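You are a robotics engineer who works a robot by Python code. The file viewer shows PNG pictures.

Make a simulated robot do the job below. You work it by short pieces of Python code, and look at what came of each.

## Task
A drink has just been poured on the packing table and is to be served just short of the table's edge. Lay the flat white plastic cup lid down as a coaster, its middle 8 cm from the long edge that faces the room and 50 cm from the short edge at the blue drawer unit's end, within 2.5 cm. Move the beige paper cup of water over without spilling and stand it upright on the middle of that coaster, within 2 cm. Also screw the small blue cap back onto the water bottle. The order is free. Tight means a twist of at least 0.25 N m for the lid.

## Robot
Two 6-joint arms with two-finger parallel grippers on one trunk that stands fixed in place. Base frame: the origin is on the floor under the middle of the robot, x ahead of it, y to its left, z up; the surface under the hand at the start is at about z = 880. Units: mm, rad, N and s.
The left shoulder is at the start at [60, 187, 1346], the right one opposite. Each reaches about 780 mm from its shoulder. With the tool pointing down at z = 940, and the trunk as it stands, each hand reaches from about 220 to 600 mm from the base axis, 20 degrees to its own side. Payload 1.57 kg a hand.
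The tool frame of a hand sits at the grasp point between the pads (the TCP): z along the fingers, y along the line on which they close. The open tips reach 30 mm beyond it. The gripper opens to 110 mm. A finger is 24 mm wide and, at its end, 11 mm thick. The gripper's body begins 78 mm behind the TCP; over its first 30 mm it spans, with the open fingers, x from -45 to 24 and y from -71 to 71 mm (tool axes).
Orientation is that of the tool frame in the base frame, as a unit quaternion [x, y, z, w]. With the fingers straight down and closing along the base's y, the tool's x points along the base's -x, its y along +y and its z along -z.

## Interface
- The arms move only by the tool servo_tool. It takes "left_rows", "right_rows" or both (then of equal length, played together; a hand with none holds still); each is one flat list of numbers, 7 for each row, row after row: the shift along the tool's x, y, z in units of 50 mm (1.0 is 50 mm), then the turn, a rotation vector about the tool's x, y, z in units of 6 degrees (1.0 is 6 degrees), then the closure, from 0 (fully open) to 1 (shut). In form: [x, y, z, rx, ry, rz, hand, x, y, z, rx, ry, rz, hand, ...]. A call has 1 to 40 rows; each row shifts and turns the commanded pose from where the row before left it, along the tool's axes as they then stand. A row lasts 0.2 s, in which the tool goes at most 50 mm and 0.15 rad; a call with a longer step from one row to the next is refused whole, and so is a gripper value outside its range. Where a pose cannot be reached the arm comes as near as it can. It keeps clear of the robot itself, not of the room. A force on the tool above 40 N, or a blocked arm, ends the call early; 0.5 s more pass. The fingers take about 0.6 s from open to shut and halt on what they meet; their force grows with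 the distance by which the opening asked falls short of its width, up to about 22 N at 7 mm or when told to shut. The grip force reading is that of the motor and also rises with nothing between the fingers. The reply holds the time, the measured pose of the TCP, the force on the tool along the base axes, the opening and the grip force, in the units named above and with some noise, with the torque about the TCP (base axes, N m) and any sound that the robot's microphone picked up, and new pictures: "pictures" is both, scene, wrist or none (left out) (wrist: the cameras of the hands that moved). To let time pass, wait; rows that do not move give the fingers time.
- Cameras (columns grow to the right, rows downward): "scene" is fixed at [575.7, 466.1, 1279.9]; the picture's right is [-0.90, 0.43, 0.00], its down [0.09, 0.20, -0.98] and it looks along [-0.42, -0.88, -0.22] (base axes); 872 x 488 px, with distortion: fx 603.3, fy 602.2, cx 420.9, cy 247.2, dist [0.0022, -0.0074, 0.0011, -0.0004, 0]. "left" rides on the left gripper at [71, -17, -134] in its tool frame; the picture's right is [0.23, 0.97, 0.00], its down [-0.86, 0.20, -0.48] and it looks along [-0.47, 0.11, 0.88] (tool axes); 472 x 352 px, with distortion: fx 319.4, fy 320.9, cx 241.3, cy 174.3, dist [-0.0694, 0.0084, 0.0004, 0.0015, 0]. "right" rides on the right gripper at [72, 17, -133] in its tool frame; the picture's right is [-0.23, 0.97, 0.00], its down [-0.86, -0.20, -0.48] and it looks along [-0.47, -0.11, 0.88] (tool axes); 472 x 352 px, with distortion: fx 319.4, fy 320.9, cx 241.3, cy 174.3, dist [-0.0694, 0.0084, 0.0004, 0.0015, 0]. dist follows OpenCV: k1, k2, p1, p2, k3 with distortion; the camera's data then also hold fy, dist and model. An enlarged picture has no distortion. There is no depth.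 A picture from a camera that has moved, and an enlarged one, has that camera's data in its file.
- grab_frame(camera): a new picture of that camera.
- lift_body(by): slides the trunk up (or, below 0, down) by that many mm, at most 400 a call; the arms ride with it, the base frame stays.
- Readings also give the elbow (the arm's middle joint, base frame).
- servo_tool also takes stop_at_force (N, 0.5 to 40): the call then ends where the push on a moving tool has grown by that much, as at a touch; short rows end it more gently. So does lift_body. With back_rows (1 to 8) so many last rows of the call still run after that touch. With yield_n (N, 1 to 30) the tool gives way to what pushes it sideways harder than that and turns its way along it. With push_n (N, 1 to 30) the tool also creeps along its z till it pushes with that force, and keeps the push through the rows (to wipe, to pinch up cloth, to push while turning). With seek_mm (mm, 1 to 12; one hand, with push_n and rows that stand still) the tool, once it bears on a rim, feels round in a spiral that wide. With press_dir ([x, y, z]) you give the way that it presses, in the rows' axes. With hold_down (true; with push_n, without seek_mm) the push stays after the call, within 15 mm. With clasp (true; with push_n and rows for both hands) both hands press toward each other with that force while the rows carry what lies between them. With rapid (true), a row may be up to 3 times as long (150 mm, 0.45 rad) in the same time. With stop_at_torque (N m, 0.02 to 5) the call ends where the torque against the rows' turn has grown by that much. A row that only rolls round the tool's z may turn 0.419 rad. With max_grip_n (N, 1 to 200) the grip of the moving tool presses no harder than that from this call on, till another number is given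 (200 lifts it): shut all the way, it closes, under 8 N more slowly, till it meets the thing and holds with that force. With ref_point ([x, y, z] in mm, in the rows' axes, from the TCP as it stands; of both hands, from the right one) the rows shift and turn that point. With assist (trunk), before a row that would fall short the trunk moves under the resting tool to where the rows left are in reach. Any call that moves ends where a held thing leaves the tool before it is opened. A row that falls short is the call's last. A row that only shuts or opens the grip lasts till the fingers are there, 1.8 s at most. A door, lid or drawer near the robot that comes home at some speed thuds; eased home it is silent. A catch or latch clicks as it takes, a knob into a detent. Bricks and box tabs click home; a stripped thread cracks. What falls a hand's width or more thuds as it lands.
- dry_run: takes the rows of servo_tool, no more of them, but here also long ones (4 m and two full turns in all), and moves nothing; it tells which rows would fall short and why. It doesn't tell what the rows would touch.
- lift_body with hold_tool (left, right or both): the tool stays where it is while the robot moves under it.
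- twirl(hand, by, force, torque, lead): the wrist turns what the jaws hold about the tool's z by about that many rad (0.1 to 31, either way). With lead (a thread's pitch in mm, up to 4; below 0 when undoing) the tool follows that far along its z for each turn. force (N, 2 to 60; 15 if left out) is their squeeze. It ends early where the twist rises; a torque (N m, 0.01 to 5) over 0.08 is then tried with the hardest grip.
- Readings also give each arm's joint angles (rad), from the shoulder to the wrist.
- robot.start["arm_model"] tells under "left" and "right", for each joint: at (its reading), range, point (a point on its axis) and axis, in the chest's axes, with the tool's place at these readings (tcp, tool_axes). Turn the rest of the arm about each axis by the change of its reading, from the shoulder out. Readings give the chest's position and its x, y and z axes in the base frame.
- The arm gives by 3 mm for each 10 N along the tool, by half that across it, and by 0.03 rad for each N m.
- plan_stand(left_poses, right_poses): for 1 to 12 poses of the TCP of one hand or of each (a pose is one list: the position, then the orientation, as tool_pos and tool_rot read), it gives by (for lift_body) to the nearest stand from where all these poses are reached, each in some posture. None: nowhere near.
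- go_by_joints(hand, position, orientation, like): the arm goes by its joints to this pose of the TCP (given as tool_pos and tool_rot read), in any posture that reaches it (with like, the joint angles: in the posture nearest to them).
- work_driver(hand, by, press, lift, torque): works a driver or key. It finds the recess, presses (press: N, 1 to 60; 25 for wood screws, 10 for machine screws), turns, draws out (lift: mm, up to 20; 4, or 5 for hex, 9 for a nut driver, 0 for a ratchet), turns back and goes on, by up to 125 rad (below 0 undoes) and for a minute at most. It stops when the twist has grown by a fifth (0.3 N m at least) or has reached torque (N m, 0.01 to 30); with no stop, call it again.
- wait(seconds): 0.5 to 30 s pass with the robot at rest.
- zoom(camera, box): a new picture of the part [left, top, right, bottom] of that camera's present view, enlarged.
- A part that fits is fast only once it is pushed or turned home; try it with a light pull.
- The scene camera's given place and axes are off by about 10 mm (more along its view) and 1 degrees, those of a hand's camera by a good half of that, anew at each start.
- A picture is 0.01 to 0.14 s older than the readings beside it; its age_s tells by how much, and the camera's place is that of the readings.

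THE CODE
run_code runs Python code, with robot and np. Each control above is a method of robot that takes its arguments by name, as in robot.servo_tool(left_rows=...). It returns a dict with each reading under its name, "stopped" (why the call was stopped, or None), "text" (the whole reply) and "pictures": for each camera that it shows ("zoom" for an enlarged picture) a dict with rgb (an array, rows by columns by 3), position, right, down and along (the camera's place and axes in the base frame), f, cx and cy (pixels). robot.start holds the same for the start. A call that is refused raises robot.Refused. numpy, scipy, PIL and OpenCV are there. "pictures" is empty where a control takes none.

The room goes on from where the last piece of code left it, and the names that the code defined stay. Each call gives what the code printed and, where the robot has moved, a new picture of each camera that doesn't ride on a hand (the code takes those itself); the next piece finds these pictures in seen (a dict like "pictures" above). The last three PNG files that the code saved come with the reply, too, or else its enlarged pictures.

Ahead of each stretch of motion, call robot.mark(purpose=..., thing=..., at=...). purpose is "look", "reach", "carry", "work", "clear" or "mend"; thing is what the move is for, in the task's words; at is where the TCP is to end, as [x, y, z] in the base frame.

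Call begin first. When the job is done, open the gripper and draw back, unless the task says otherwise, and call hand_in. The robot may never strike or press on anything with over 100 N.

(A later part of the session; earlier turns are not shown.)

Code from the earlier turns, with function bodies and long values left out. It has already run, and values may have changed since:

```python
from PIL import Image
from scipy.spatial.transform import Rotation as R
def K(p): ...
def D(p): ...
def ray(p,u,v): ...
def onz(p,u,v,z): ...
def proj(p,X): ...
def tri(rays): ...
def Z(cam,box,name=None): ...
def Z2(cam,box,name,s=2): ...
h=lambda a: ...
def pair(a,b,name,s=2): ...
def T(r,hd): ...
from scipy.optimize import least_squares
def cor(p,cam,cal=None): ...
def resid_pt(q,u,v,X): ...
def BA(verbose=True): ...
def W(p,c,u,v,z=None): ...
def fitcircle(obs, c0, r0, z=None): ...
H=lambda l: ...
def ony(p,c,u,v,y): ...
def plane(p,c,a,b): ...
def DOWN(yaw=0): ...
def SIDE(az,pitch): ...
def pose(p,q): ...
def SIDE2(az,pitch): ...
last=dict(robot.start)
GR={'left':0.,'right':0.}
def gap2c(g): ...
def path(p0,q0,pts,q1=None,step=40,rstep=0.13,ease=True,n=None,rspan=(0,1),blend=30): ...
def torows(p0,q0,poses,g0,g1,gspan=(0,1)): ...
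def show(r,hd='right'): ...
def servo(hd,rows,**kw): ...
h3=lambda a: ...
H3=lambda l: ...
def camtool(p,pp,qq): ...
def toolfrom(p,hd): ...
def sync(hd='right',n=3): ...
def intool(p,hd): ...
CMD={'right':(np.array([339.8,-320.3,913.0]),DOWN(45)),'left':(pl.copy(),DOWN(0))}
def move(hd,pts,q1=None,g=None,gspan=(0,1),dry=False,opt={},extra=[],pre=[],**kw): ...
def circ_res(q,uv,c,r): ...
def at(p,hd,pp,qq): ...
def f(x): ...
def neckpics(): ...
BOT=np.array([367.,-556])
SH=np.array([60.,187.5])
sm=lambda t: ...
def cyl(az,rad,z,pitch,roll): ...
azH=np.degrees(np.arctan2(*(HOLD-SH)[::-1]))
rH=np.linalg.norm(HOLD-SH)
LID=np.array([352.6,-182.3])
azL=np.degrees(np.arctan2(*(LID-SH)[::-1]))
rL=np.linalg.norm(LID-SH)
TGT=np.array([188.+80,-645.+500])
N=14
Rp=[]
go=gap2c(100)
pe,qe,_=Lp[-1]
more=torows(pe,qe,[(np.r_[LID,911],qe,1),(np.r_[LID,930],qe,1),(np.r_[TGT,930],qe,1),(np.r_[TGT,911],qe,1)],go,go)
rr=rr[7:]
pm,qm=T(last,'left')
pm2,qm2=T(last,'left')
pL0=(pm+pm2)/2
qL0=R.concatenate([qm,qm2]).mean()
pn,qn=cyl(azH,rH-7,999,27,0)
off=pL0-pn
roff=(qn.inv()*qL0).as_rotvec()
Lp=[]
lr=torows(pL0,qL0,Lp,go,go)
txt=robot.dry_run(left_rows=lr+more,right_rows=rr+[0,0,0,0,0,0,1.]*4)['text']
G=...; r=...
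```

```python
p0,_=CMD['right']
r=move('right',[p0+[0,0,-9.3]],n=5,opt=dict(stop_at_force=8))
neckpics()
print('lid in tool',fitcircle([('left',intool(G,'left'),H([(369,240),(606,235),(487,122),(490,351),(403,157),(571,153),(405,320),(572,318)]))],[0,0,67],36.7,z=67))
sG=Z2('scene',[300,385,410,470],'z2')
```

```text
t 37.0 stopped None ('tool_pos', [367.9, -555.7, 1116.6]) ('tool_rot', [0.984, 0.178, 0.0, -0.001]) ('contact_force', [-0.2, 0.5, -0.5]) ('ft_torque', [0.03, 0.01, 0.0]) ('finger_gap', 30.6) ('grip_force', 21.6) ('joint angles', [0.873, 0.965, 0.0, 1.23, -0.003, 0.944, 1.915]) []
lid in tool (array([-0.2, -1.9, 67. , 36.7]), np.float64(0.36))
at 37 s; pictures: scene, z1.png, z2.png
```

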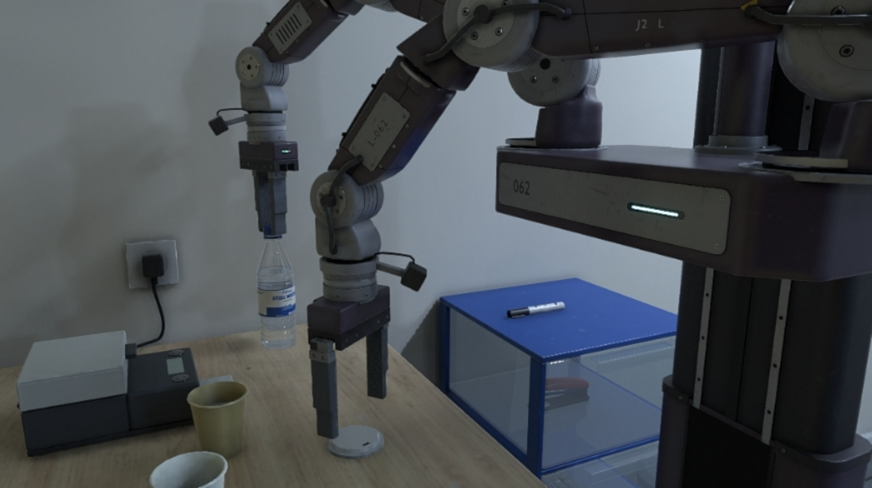

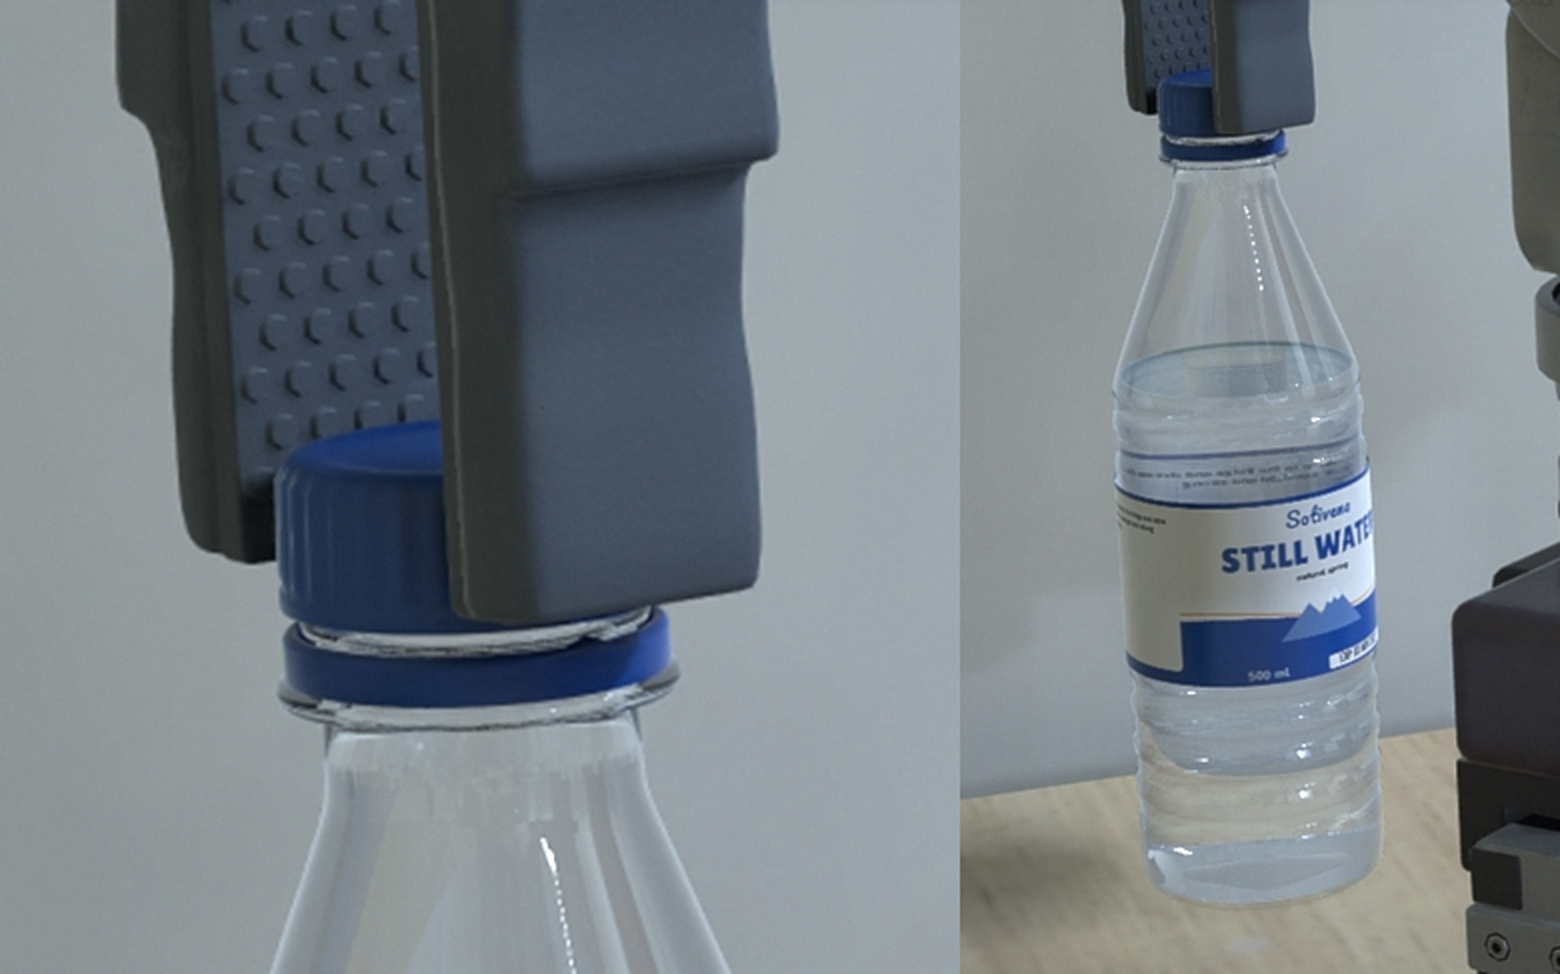

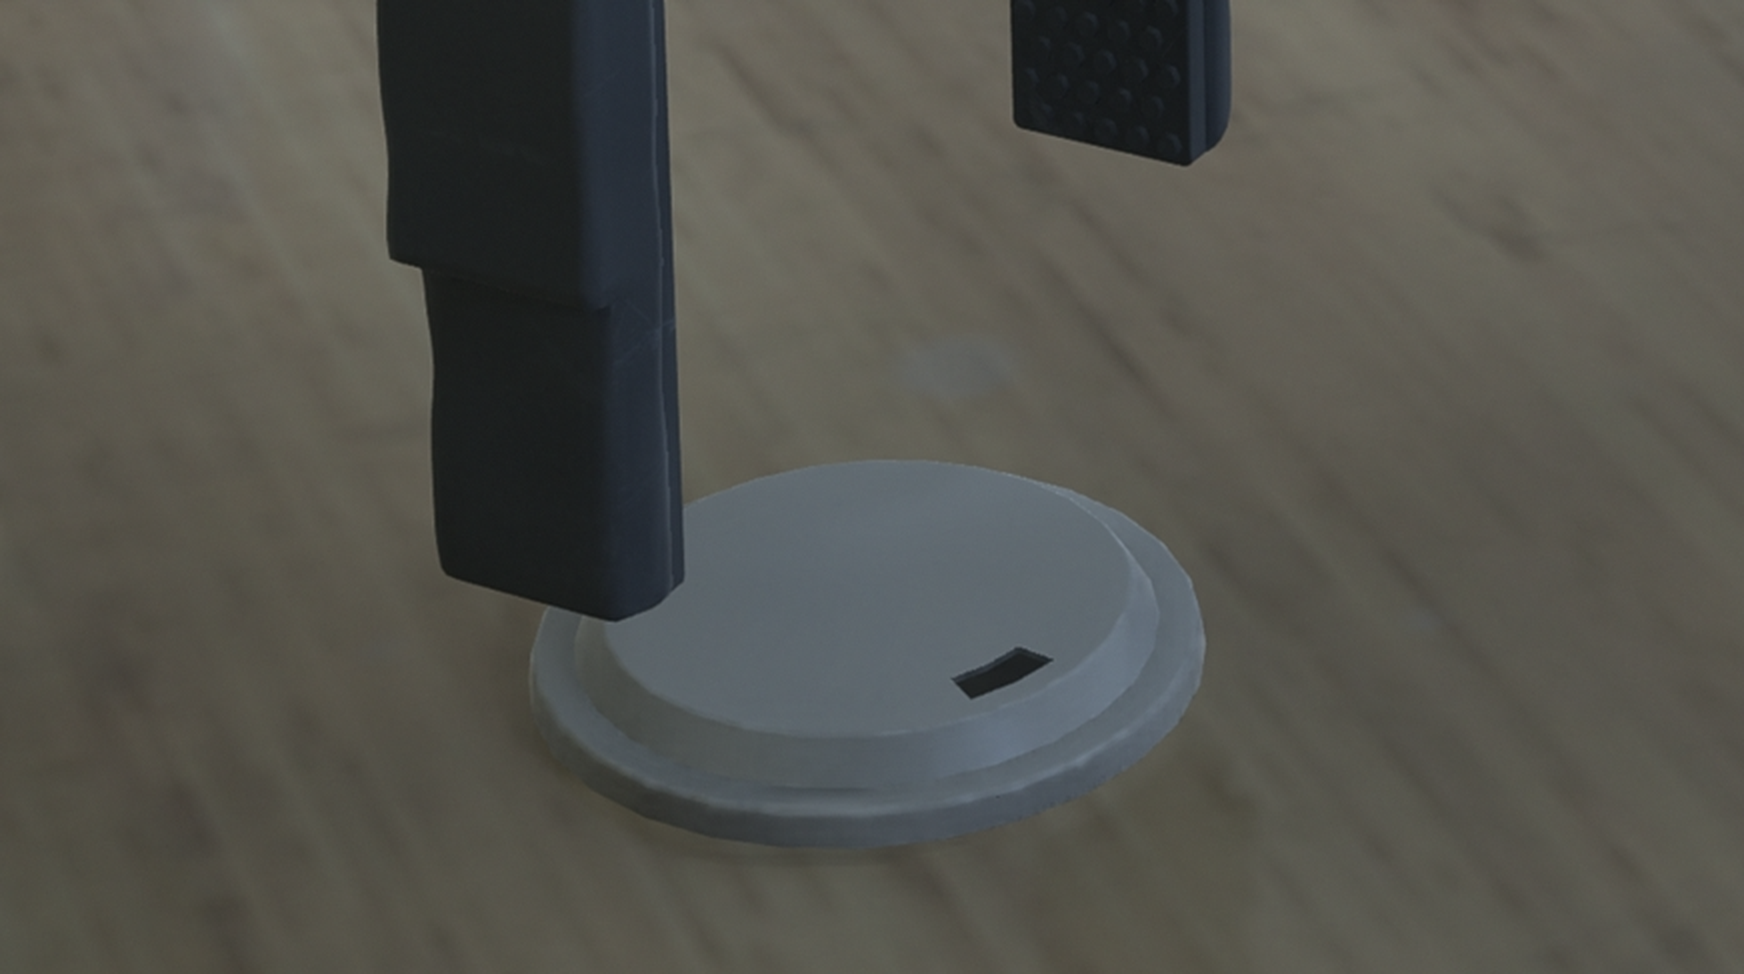

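```python
pL,qL=CMD['left']; s=cor(sG,'scene')
xy=LID-qL.apply([-0.2,-1.9,0])[:2]
f=lambda x: np.concatenate([resid_pt(s,h(u),h(v),x+qL.apply(c)) for u,v,c in [(1014,127,[-12,-50.5,30]),(1187,168,[12,-50.5,30]),(685,582,[12,50.5,30])]]+[x[:2]-xy])
est=least_squares(f,pL).x; print('left tcp by scene',est)
robot.mark(purpose='clear',thing='water bottle',at=[367,-556,1165])
p0,_=CMD['right']
r=move('right',[p0+[0,0,50]],pre=[0,0,0,0,0,0,gap2c(60)],g=gap2c(96),n=4)
neckpics()
robot.mark(purpose='reach',thing='flat white plastic cup lid',at=[352,-183,912])
dz=est[2]-912.0; print(dz)
if 36<dz<41:
    r=move('left',[pL+qL.apply([-0.2,-1.9,dz])],g=gap2c(88),n=6)
    sH=Z2('scene',[310,400,400,470],'z2')
    wH=Z2('left',[140,60,350,230],'z3')
```

```text
left tcp by scene [ 353.731 -180.885  950.726]
t 39.7 stopped None ('tool_pos', [369.2, -555.1, 1163.6]) ('tool_rot', [0.984, 0.177, 0.001, 0.0]) ('contact_force', [-0.1, 0.3, 0.0]) ('ft_torque', [0.02, 0.0, -0.01]) ('finger_gap', 95.7) ('grip_force', 0.0) ('joint angles', [0.873, 0.88, 0.0, 1.199, 0.0, 1.059, 1.913]) []
38.725823716362925
t 41.2 stopped None ('tool_pos', [351.0, -182.1, 909.7]) ('tool_rot', [0.434, 0.901, 0.002, -0.001]) ('contact_force', [0.6, 0.0, 0.3]) ('ft_torque', [-0.02, 0.0, 0.01]) ('finger_gap', 88.1) ('grip_force', 0.0) ('joint angles', [-0.906, 1.503, 0.0, 0.976, -0.005, 0.663, 0.012]) []
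at 41 s; pictures: scene, z1.png, z2.png, z3.png
```

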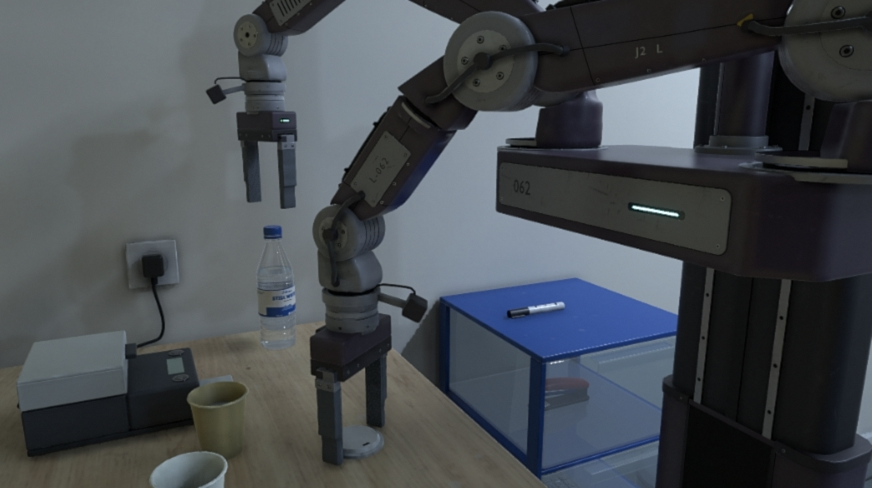

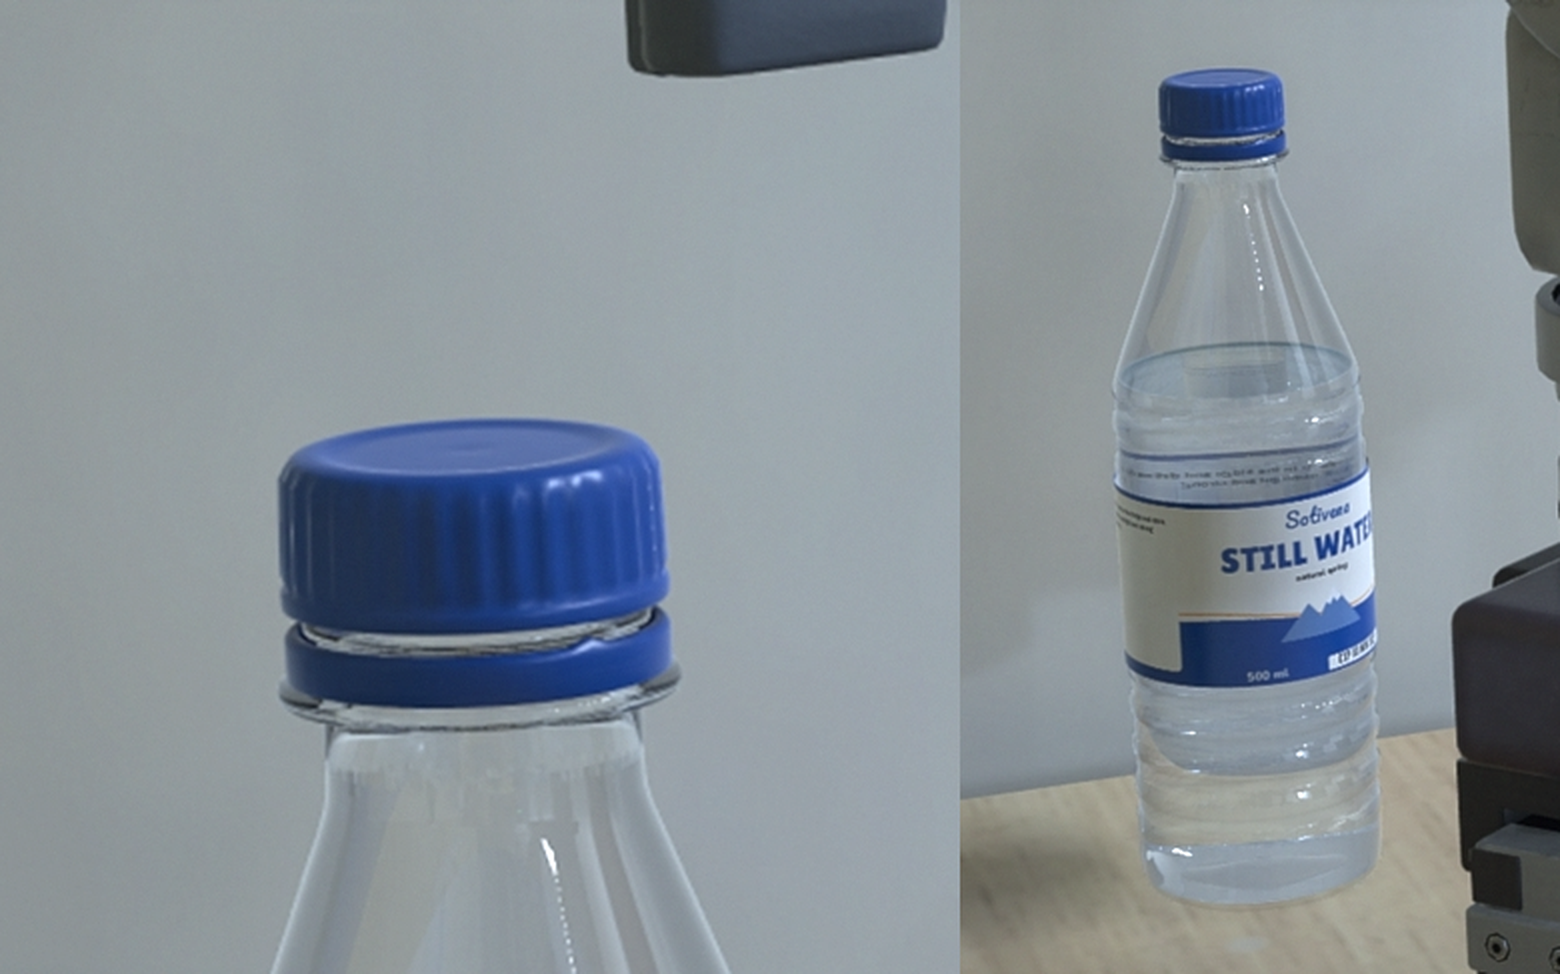

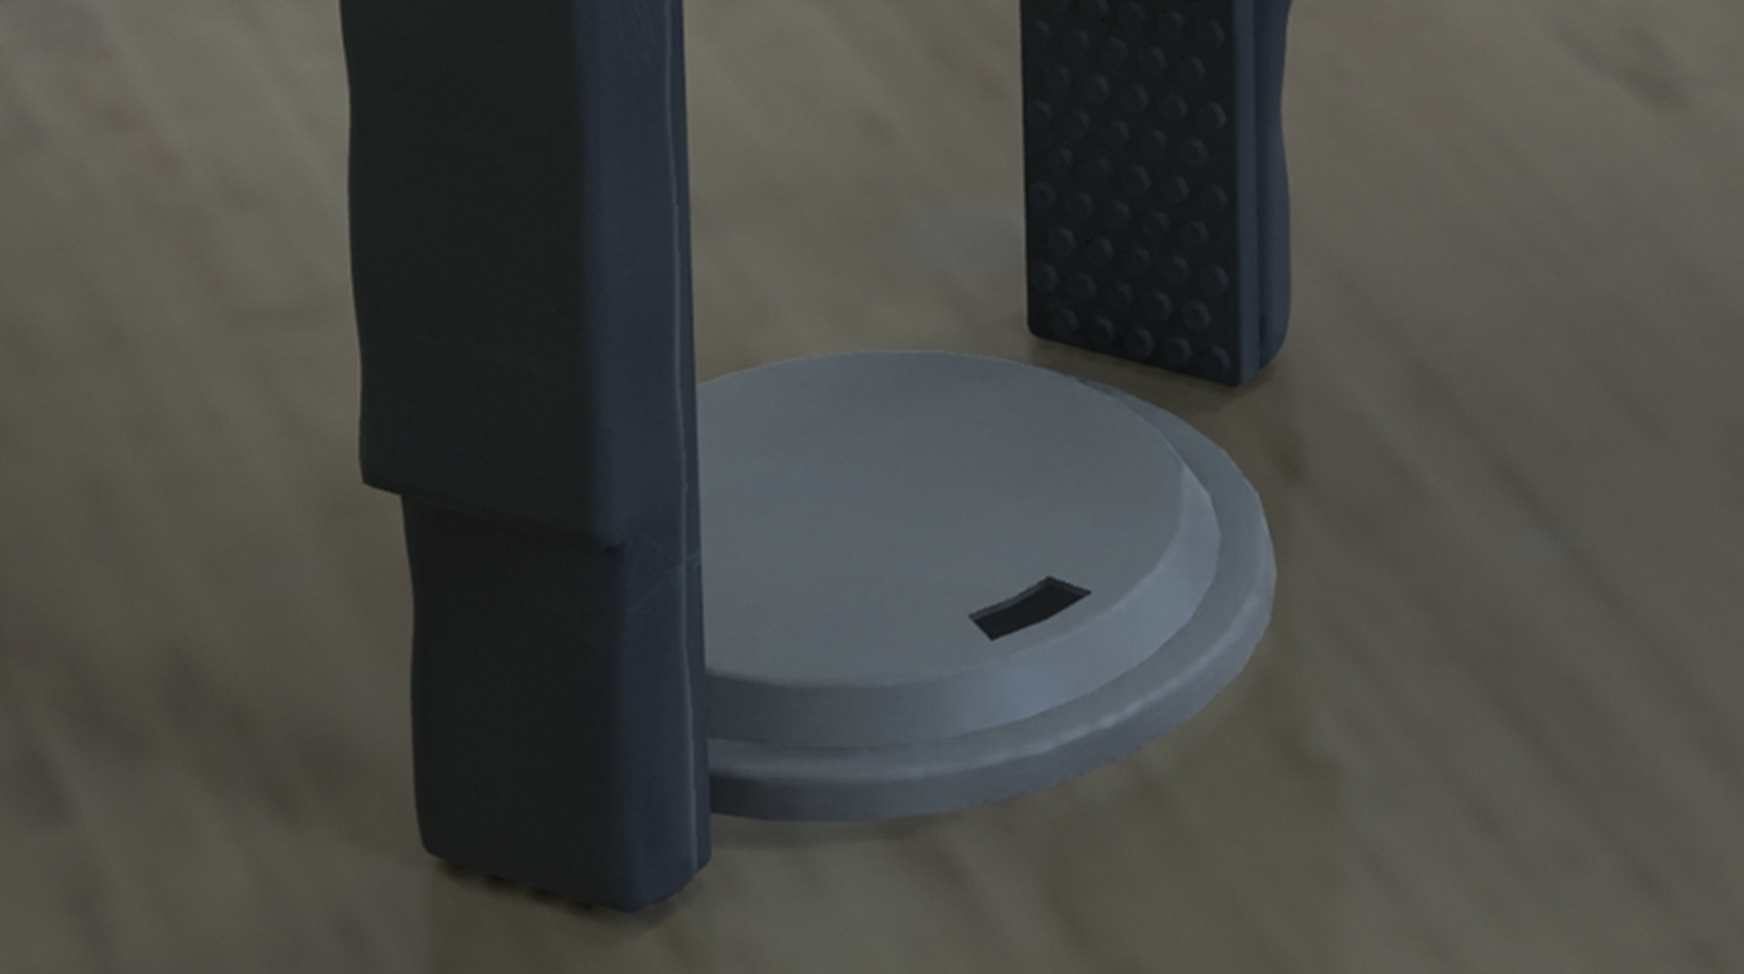

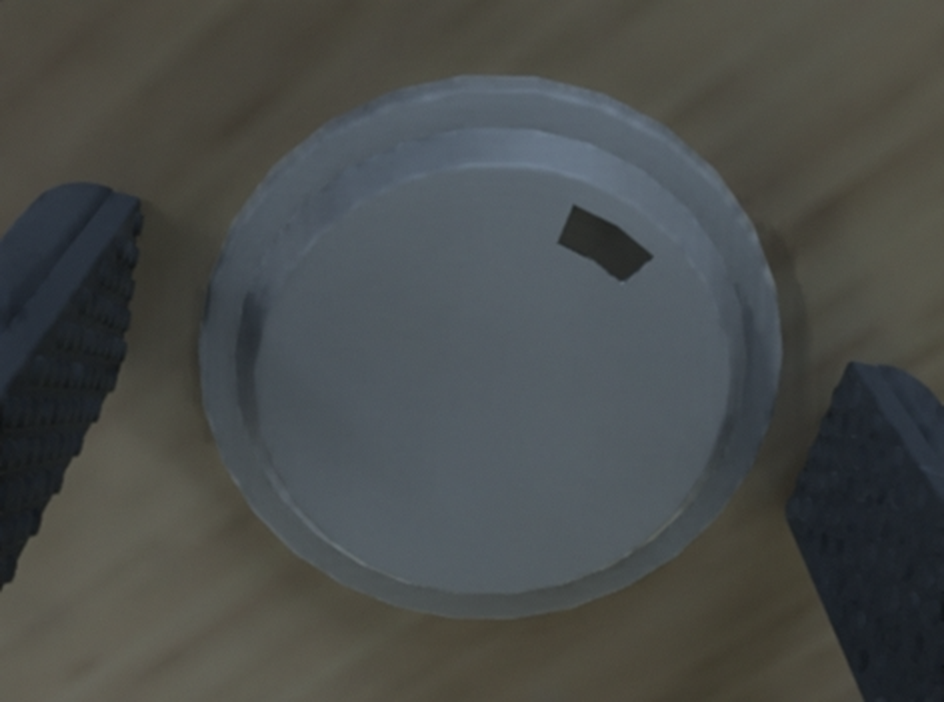

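```python
r=servo('left',[0,0,0,0,0,0,1.0],max_grip_n=6)
pG,qG=CMD['left']; d=np.r_[TGT-LID,0]
if 68<r['left_finger_gap']<76:
    robot.mark(purpose='carry',thing='flat white plastic cup lid',at=[268,-145,912])
    r=move('left',[pG+[0,0,22],pG+d+[0,0,22],pG+d+[0,0,6]],n=8,blend=15)
    G=robot.grab_frame(camera='left')['pictures']['left']; Image.fromarray(G['rgb']).resize((944,704),Image.LANCZOS).save('z2.png')
    sI=Z2('scene',[380,390,520,480],'z3')
```

```text
t 43.0 stopped None ('tool_pos', [351.3, -182.1, 909.8]) ('tool_rot', [0.434, 0.901, 0.0, -0.001]) ('contact_force', [-0.3, -0.1, 0.2]) ('ft_torque', [0.02, -0.02, -0.01]) ('finger_gap', 71.3) ('grip_force', 4.0) ('joint angles', [-0.902, 1.503, 0.0, 0.976, 0.0, 0.663, 0.005]) []
t 45.3 stopped None ('tool_pos', [264.8, -144.9, 915.8]) ('tool_rot', [0.434, 0.901, 0.001, -0.002]) ('contact_force', [-0.7, 0.0, -0.7]) ('ft_torque', [0.01, -0.01, -0.01]) ('finger_gap', 69.7) ('grip_force', 4.2) ('joint angles', [-1.014, 1.297, 0.0, 1.55, 0.002, 0.298, 0.115]) []
at 45 s; pictures: scene, z2.png, z3.png
```

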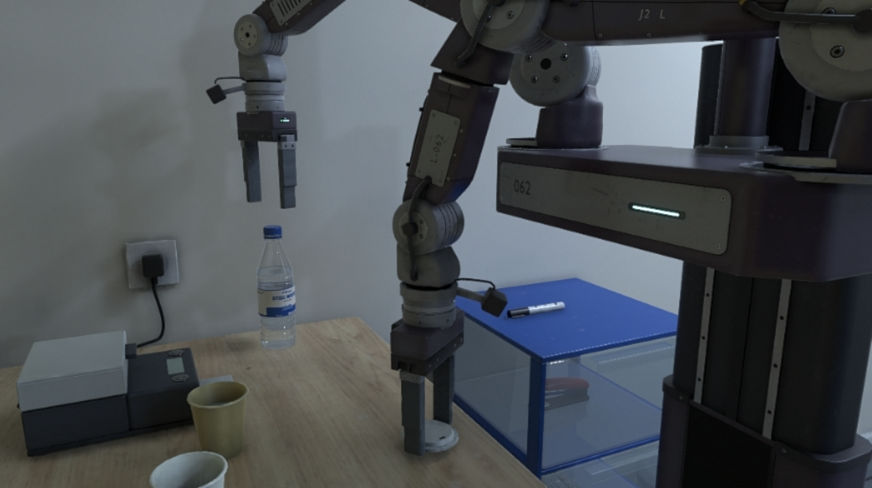

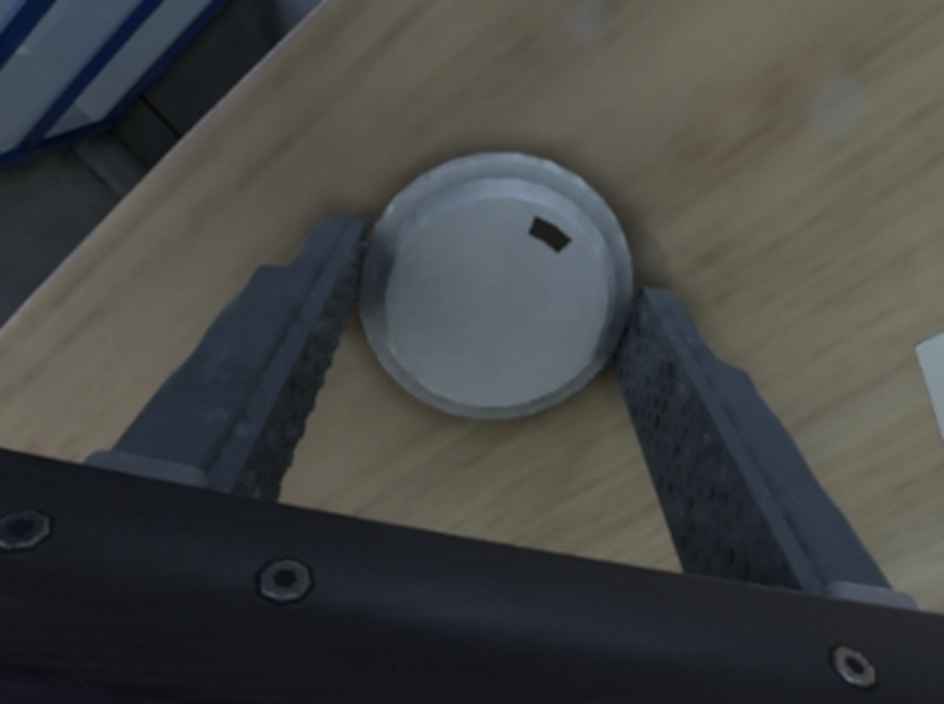

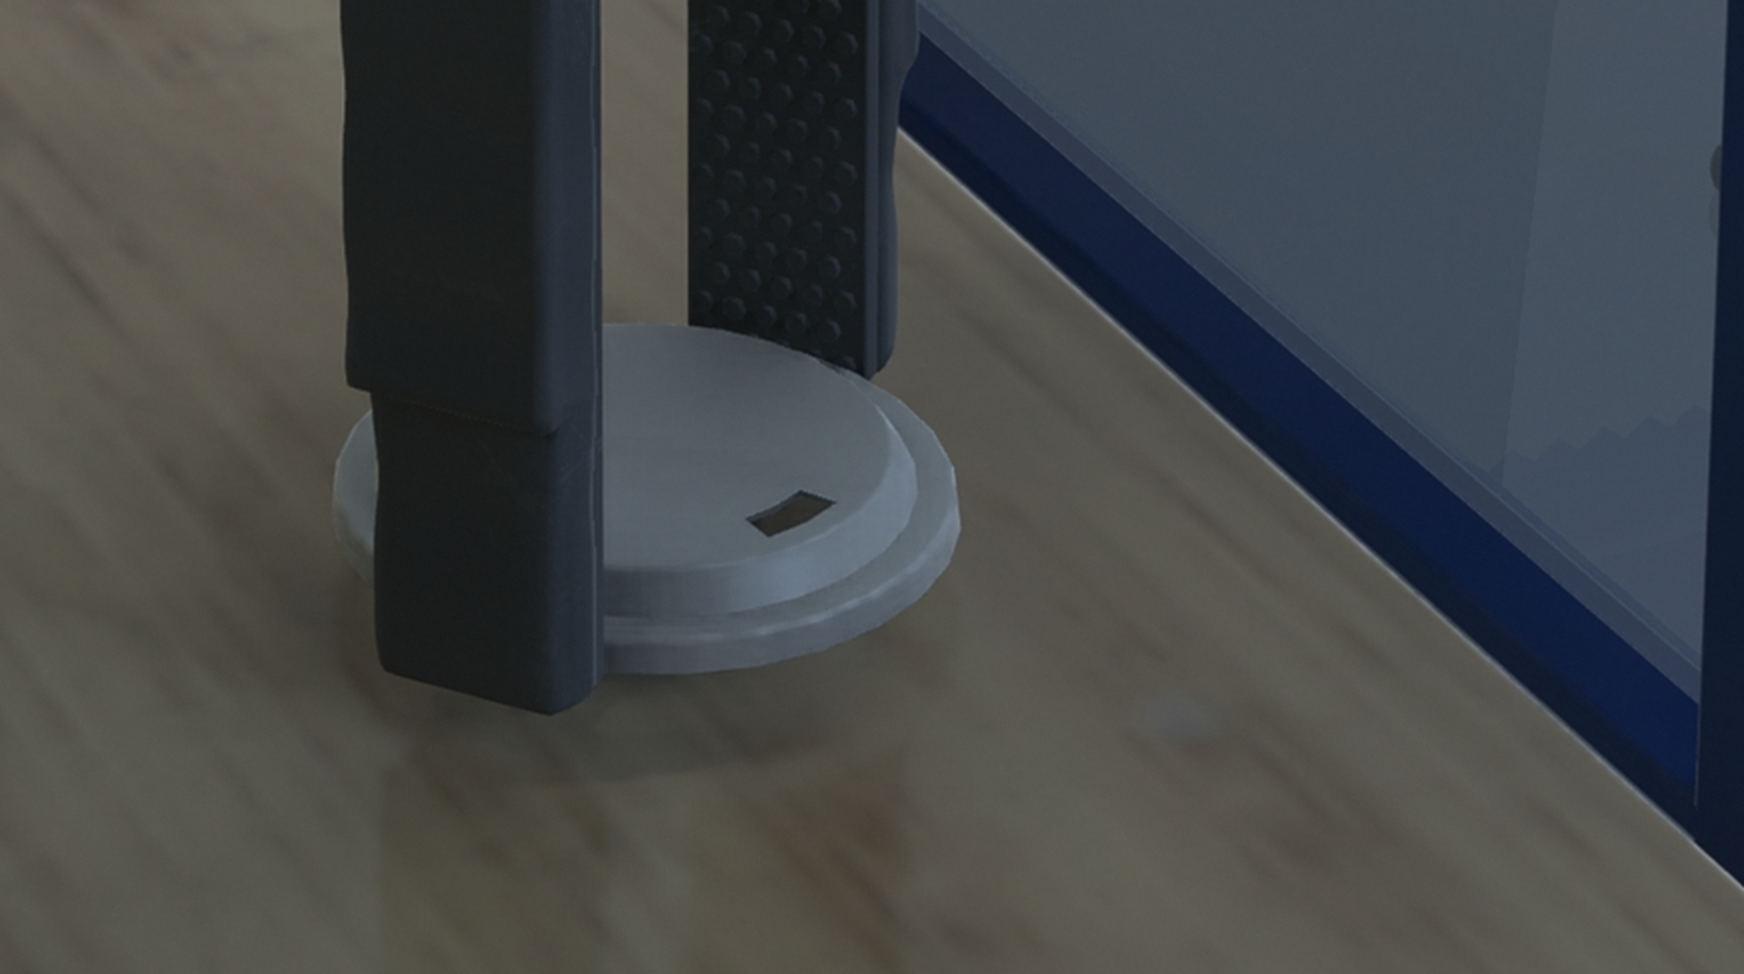

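```python
Gt=cor(intool(G,'left'),'left')
e=[onz(Gt,h(a),h(b),37) for a,b in [(326,0),(178,140),(0,327)]]
u=(e[2]-e[0])[:2];u/=np.linalg.norm(u); dist=abs(u[0]*e[1][1]-u[1]*e[1][0]); print('to long edge',dist,[CMD['left'][0]+qG.apply(x) for x in e])
dx=float(np.clip(80-dist,-6,6))
p0,_=CMD['left']
r=move('left',[p0+[dx,0,-2],p0+[dx,0,-5.8]],n=4,opt=dict(stop_at_force=6))
sI=Z2('scene',[380,390,520,480],'z3')
```

```text
to long edge 77.79178154019233 [array([ 189.565, -134.106,  880.274]), array([ 188.44 , -183.565,  880.274]), array([ 188.157, -265.757,  880.274])]
t 46.7 stopped None ('tool_pos', [268.6, -144.0, 911.1]) ('tool_rot', [0.433, 0.901, 0.001, 0.001]) ('contact_force', [0.6, 0.3, 2.2]) ('ft_torque', [0.02, 0.03, 0.03]) ('finger_gap', 69.2) ('grip_force', 5.4) ('joint angles', [-1.012, 1.316, 0.0, 1.534, -0.014, 0.29, 0.127]) []
at 47 s; pictures: scene, z3.png
```

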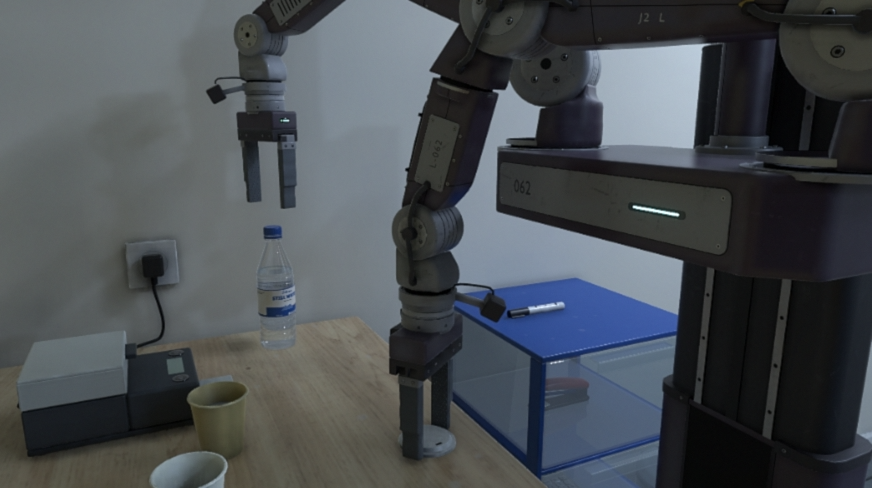

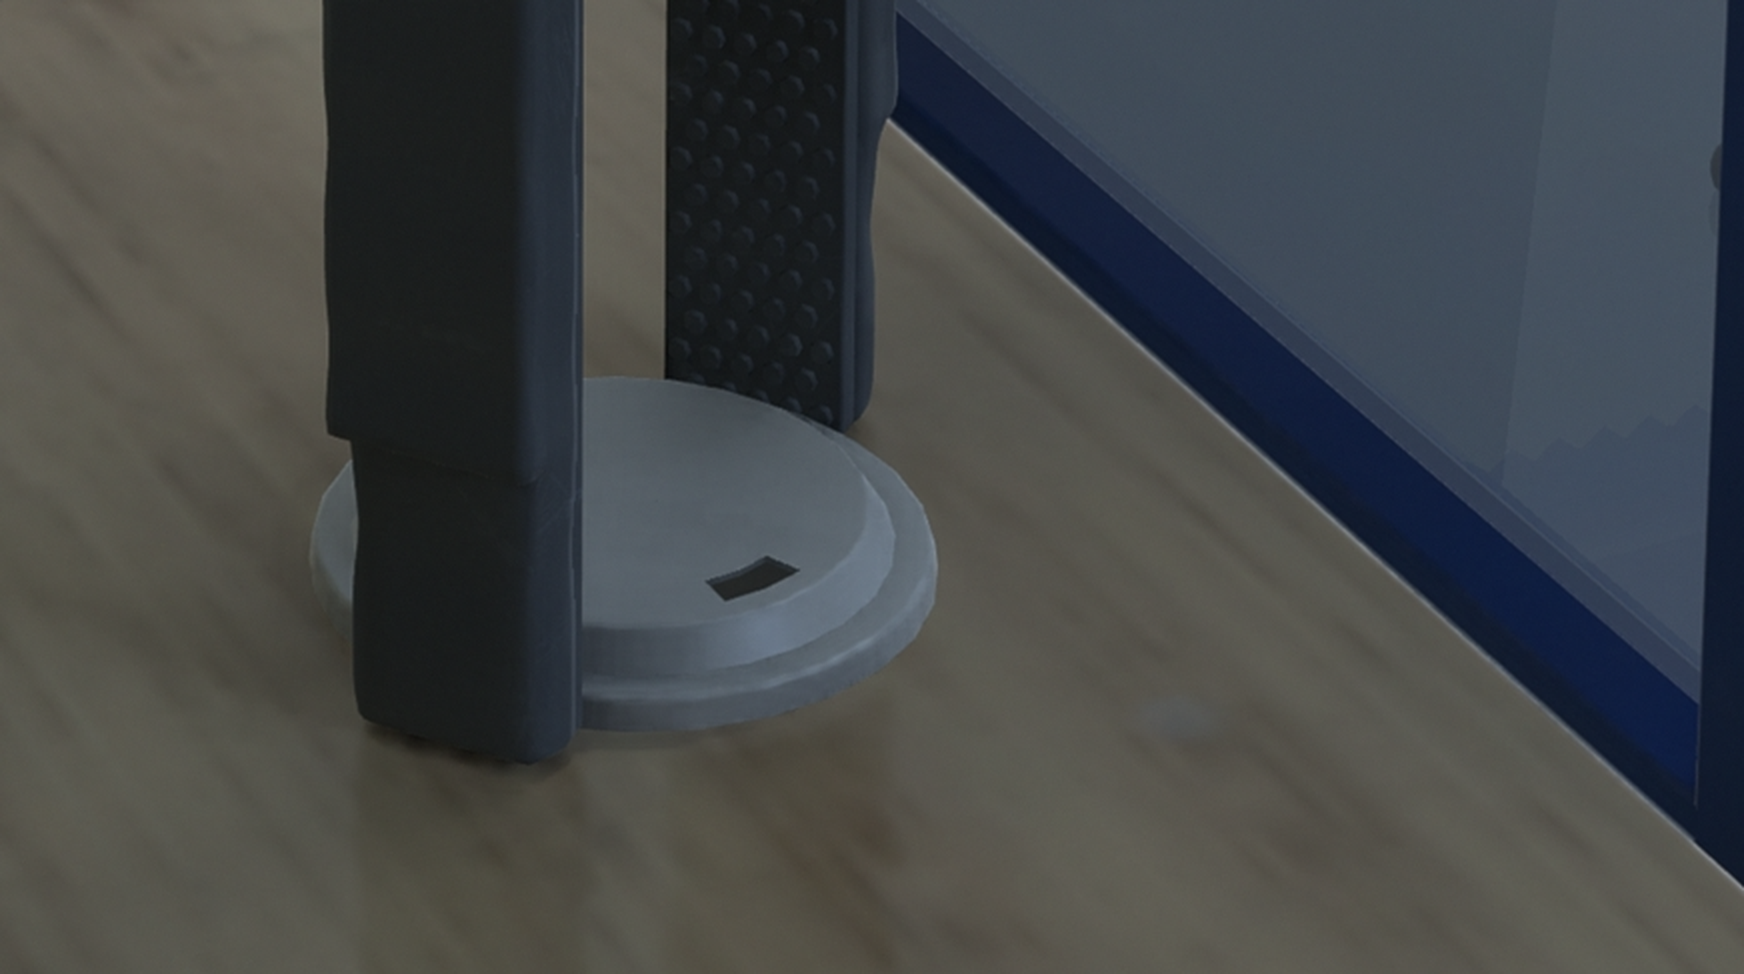

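```python
CUP=np.array([504.8,-235.4])
pL,qL=CMD['left']; pR,qR=CMD['right']; pR=np.array([368.3,-555.5,1164.5]); qR=DOWN(-159.6)
n=14; gl=gap2c(90)
Lp=path(pL,qL,[pL+[0,0,110],[300,100,1100]],DOWN(-30),n=n,blend=70,rspan=(0.2,1))
Rp=path(pR,qR,[np.r_[CUP,1150],np.r_[CUP,1005]],DOWN(-110),n=16,blend=100)
Lp+= [Lp[-1]]*(len(Rp)-len(Lp))
lr=torows(pL,qL,Lp,gl,0); rr=torows(pR,qR,Rp,GR['right'],GR['right'])
for x in (lr,rr):
    a=np.array(x).reshape(-1,7); print(np.linalg.norm(a[:,:3],axis=1).max()*50,np.radians(np.linalg.norm(a[:,3:6],axis=1).max()*6))
qe=DOWN(-110)
more=torows(Rp[-1][0],qe,[(np.r_[CUP,950],qe,1),(np.r_[CUP,985],qe,1),(np.r_[TGT,985],qe,1),(np.r_[TGT,957],qe,1),(np.r_[TGT,1080],qe,1)],0,0)
txt=robot.dry_run(left_rows=lr+[0.]*35,right_rows=rr+more)['text']; print(txt)
if txt.startswith('every row'):
    robot.mark(purpose='clear',thing='flat white plastic cup lid',at=[300,100,1100])
    servo('left',[0,0,0,0,0,0,gl])
    robot.mark(purpose='reach',thing='beige paper cup of water',at=[505,-235,950])
    r=robot.servo_tool(left_rows=lr,right_rows=rr); last.update(r); show(r,'left'); show(r,'right'); GR['left']=0
    CMD['left']=Lp[-1][:2]; CMD['right']=Rp[-1][:2]
    J=robot.grab_frame(camera='right')['pictures']['right']; Image.fromarray(J['rgb']).resize((944,704),Image.LANCZOS).save('z2.png')
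    sJ=Z2('scene',[380,390,520,480],'z3')
```

```text
37.754614355921 0.050256916755664065
43.17038348179211 0.08073511328951896
right hand would fall short: row 21 (row 21: joint 3 at its end (1 is at the shoulder); short by 21.0 mm and 0.0 rad; the last pose is in reach with the trunk moved by -350.0 mm; with assist the robot looks for a place from which the rows are in reach)
at 47 s; pictures: scene
```

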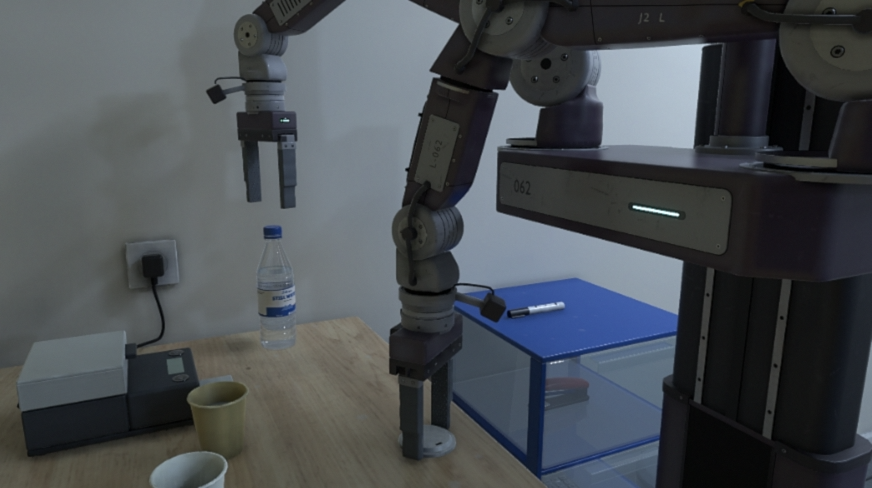

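```python
more=torows(Rp[-1][0],qe,[(np.r_[CUP,956],qe,1),(np.r_[CUP,985],qe,1),(np.r_[TGT,985],qe,1),(np.r_[TGT,964],qe,1),(np.r_[TGT+[7,0],1012],qe,1),(np.array([340,-200,1110.]),qe,1)],0,0)
txt=robot.dry_run(left_rows=lr+[0.]*42,right_rows=rr+more)['text']; print(txt)
if txt.startswith('every row'):
    robot.mark(purpose='clear',thing='flat white plastic cup lid',at=[300,100,1100])
    servo('left',[0,0,0,0,0,0,gl])
    robot.mark(purpose='reach',thing='beige paper cup of water',at=[505,-235,956])
    r=robot.servo_tool(left_rows=lr,right_rows=rr); last.update(r); show(r,'left'); show(r,'right'); GR['left']=0
    CMD['left']=Lp[-1][:2]; CMD['right']=Rp[-1][:2]
    J=robot.grab_frame(camera='right')['pictures']['right']; Image.fromarray(J['rgb']).resize((944,704),Image.LANCZOS).save('z2.png')
    sJ=Z2('scene',[380,390,520,480],'z3')
```

```text
every row is in reach
t 47.5 stopped None ('tool_pos', [268.0, -145.9, 910.1]) ('tool_rot', [0.433, 0.901, 0.002, 0.0]) ('contact_force', [-0.5, -0.6, 0.4]) ('ft_torque', [0.05, 0.03, -0.01]) ('finger_gap', 89.9) ('grip_force', 0.1) ('joint angles', [-1.012, 1.319, 0.0, 1.527, -0.012, 0.293, 0.127]) []
t 51.7 stopped None ('tool_pos', [299.4, 101.1, 1098.1]) ('tool_rot', [0.257, 0.966, 0.001, 0.001]) ('contact_force', [0.4, 0.4, 0.5]) ('ft_torque', [0.03, 0.01, -0.02]) ('finger_gap', 107.9) ('grip_force', 0.1) ('joint angles', [-0.347, 0.496, 0.0, 2.429, -0.01, 0.215, -0.164]) []
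t 51.7 stopped None ('tool_pos', [507.5, -237.1, 1005.1]) ('tool_rot', [0.821, 0.57, 0.0, 0.002]) ('contact_force', [-0.6, -0.3, -0.1]) ('ft_torque', [0.02, 0.01, 0.02]) ('finger_gap', 95.7) ('grip_force', 0.1) ('joint angles', [0.106, 1.143, 0.0, 1.381, -0.005, 0.614, 1.824]) []
at 52 s; pictures: scene, z2.png, z3.png
```

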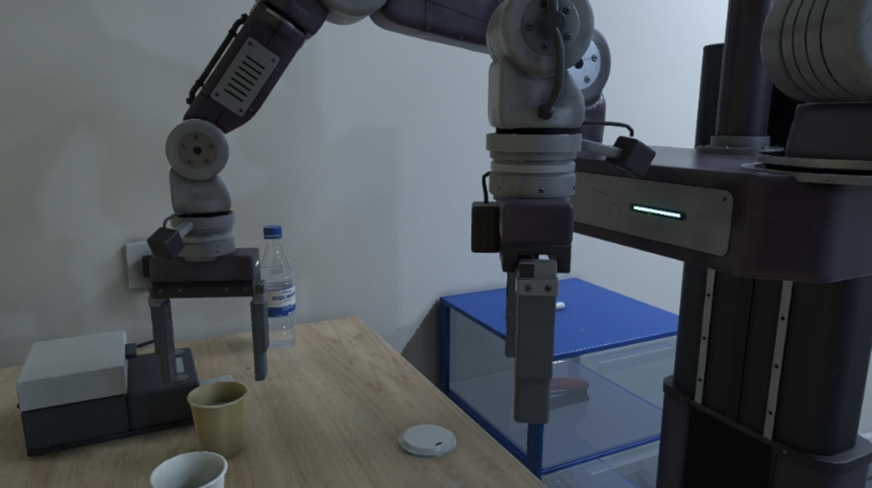

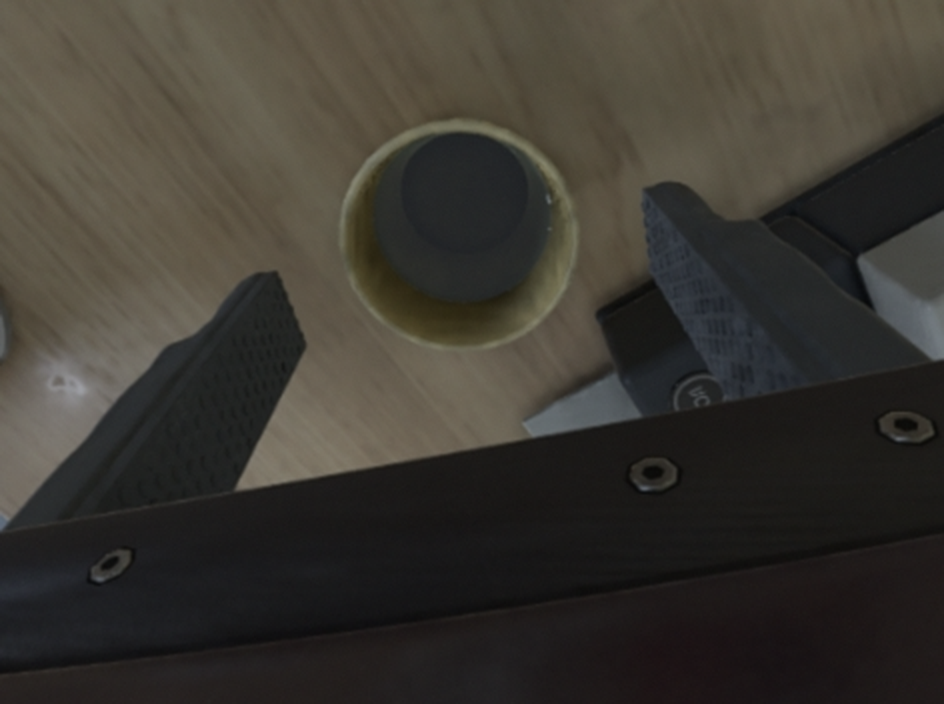

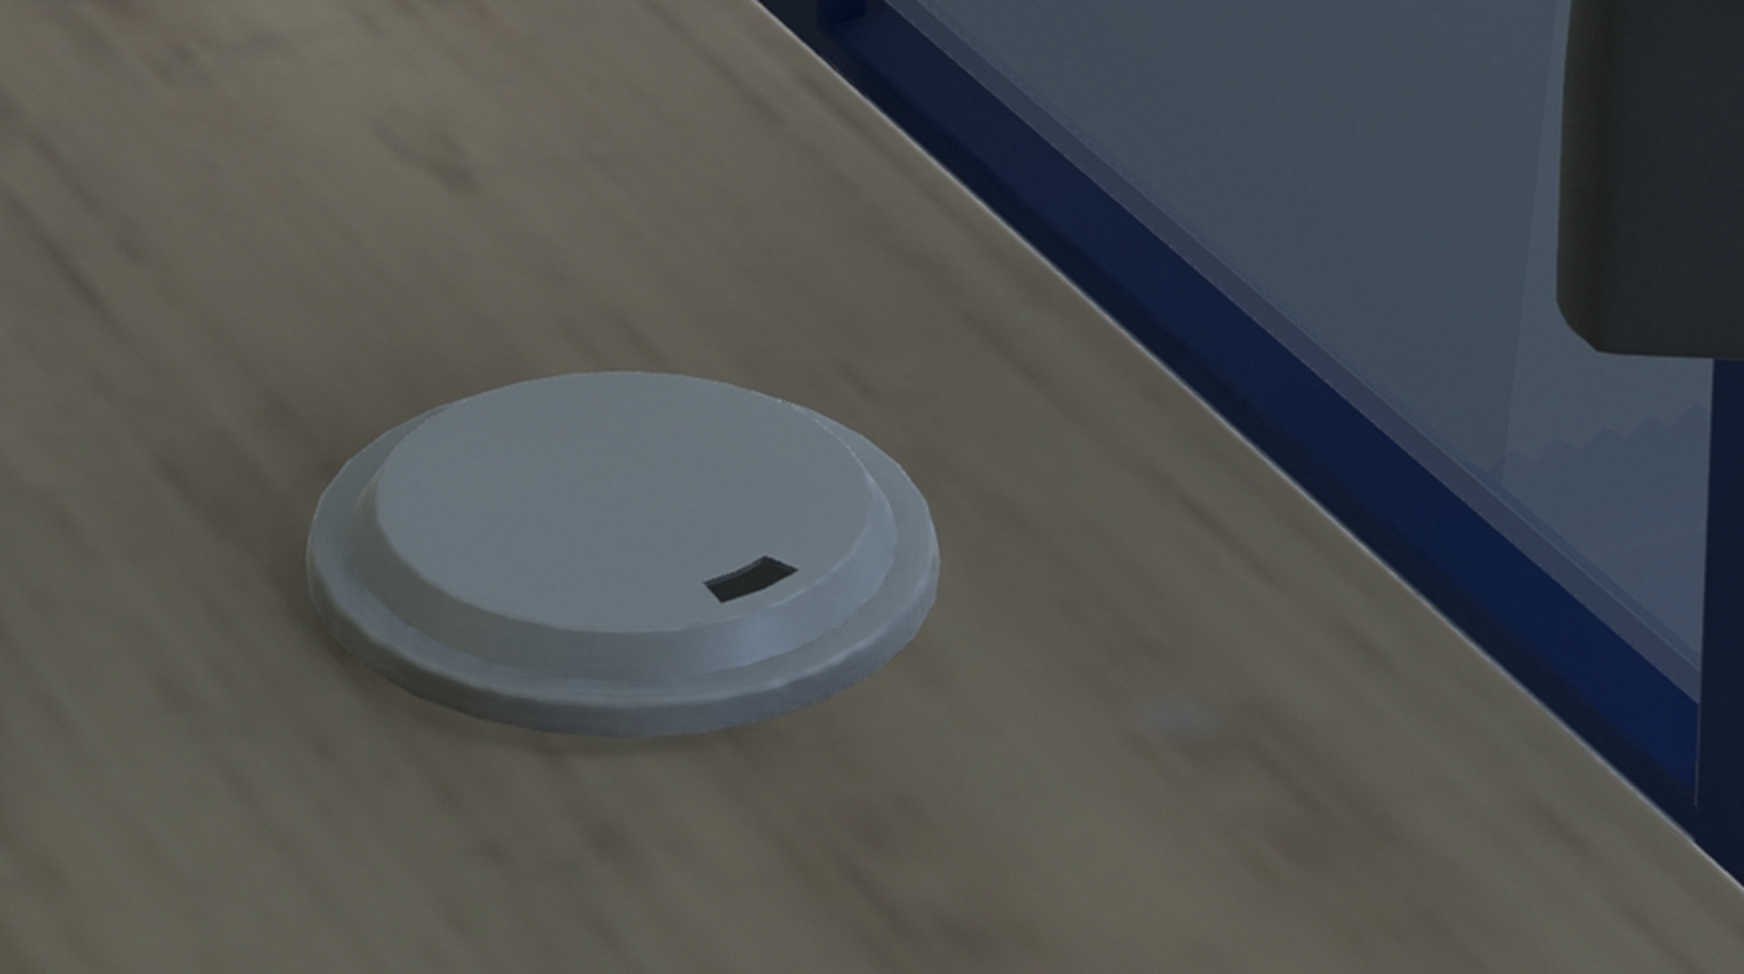

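```python
print('lid top',fitcircle([('scene',sJ,H([(376,505),(873,500),(620,371),(630,632),(450,403),(790,402)]))],[268,-145,889.5],29,z=889.5))
print('lid bottom',fitcircle([('scene',sJ,H([(307,575),(940,570),(630,737),(480,718),(780,715)]))],[268,-145,881],36,z=881))
cf=fitcircle([('right',intool(J,'right'),H([(339,236),(579,232),(460,118),(460,350),(375,152),(545,153),(374,317),(545,315)]))],[0,0,49],35.3,z=49); print('cup in tool',cf)
print('cup world',fitcircle([('right',J,H([(339,236),(579,232),(460,118),(460,350),(375,152),(545,153),(374,317),(545,315)]))],[505,-235,956],35.3,z=956))
sK=Z2('scene',[140,355,290,470],'z3')
Lk=robot.grab_frame(camera='left')['pictures']['left']; Image.fromarray(Lk['rgb']).resize((944,704),Image.LANCZOS).save('z2.png')
```

```text
lid top (array([ 270.2, -145.4,  889.5,   28.9]), np.float64(0.31))
lid bottom (array([ 270.1, -145.7,  881. ,   36.8]), np.float64(0.03))
cup in tool (array([ 1.1, -2.1, 49. , 34.7]), np.float64(0.43))
cup world (array([ 504.9, -236.1,  956. ,   34.9]), np.float64(0.4))
at 52 s; pictures: z3.png, z2.png
```

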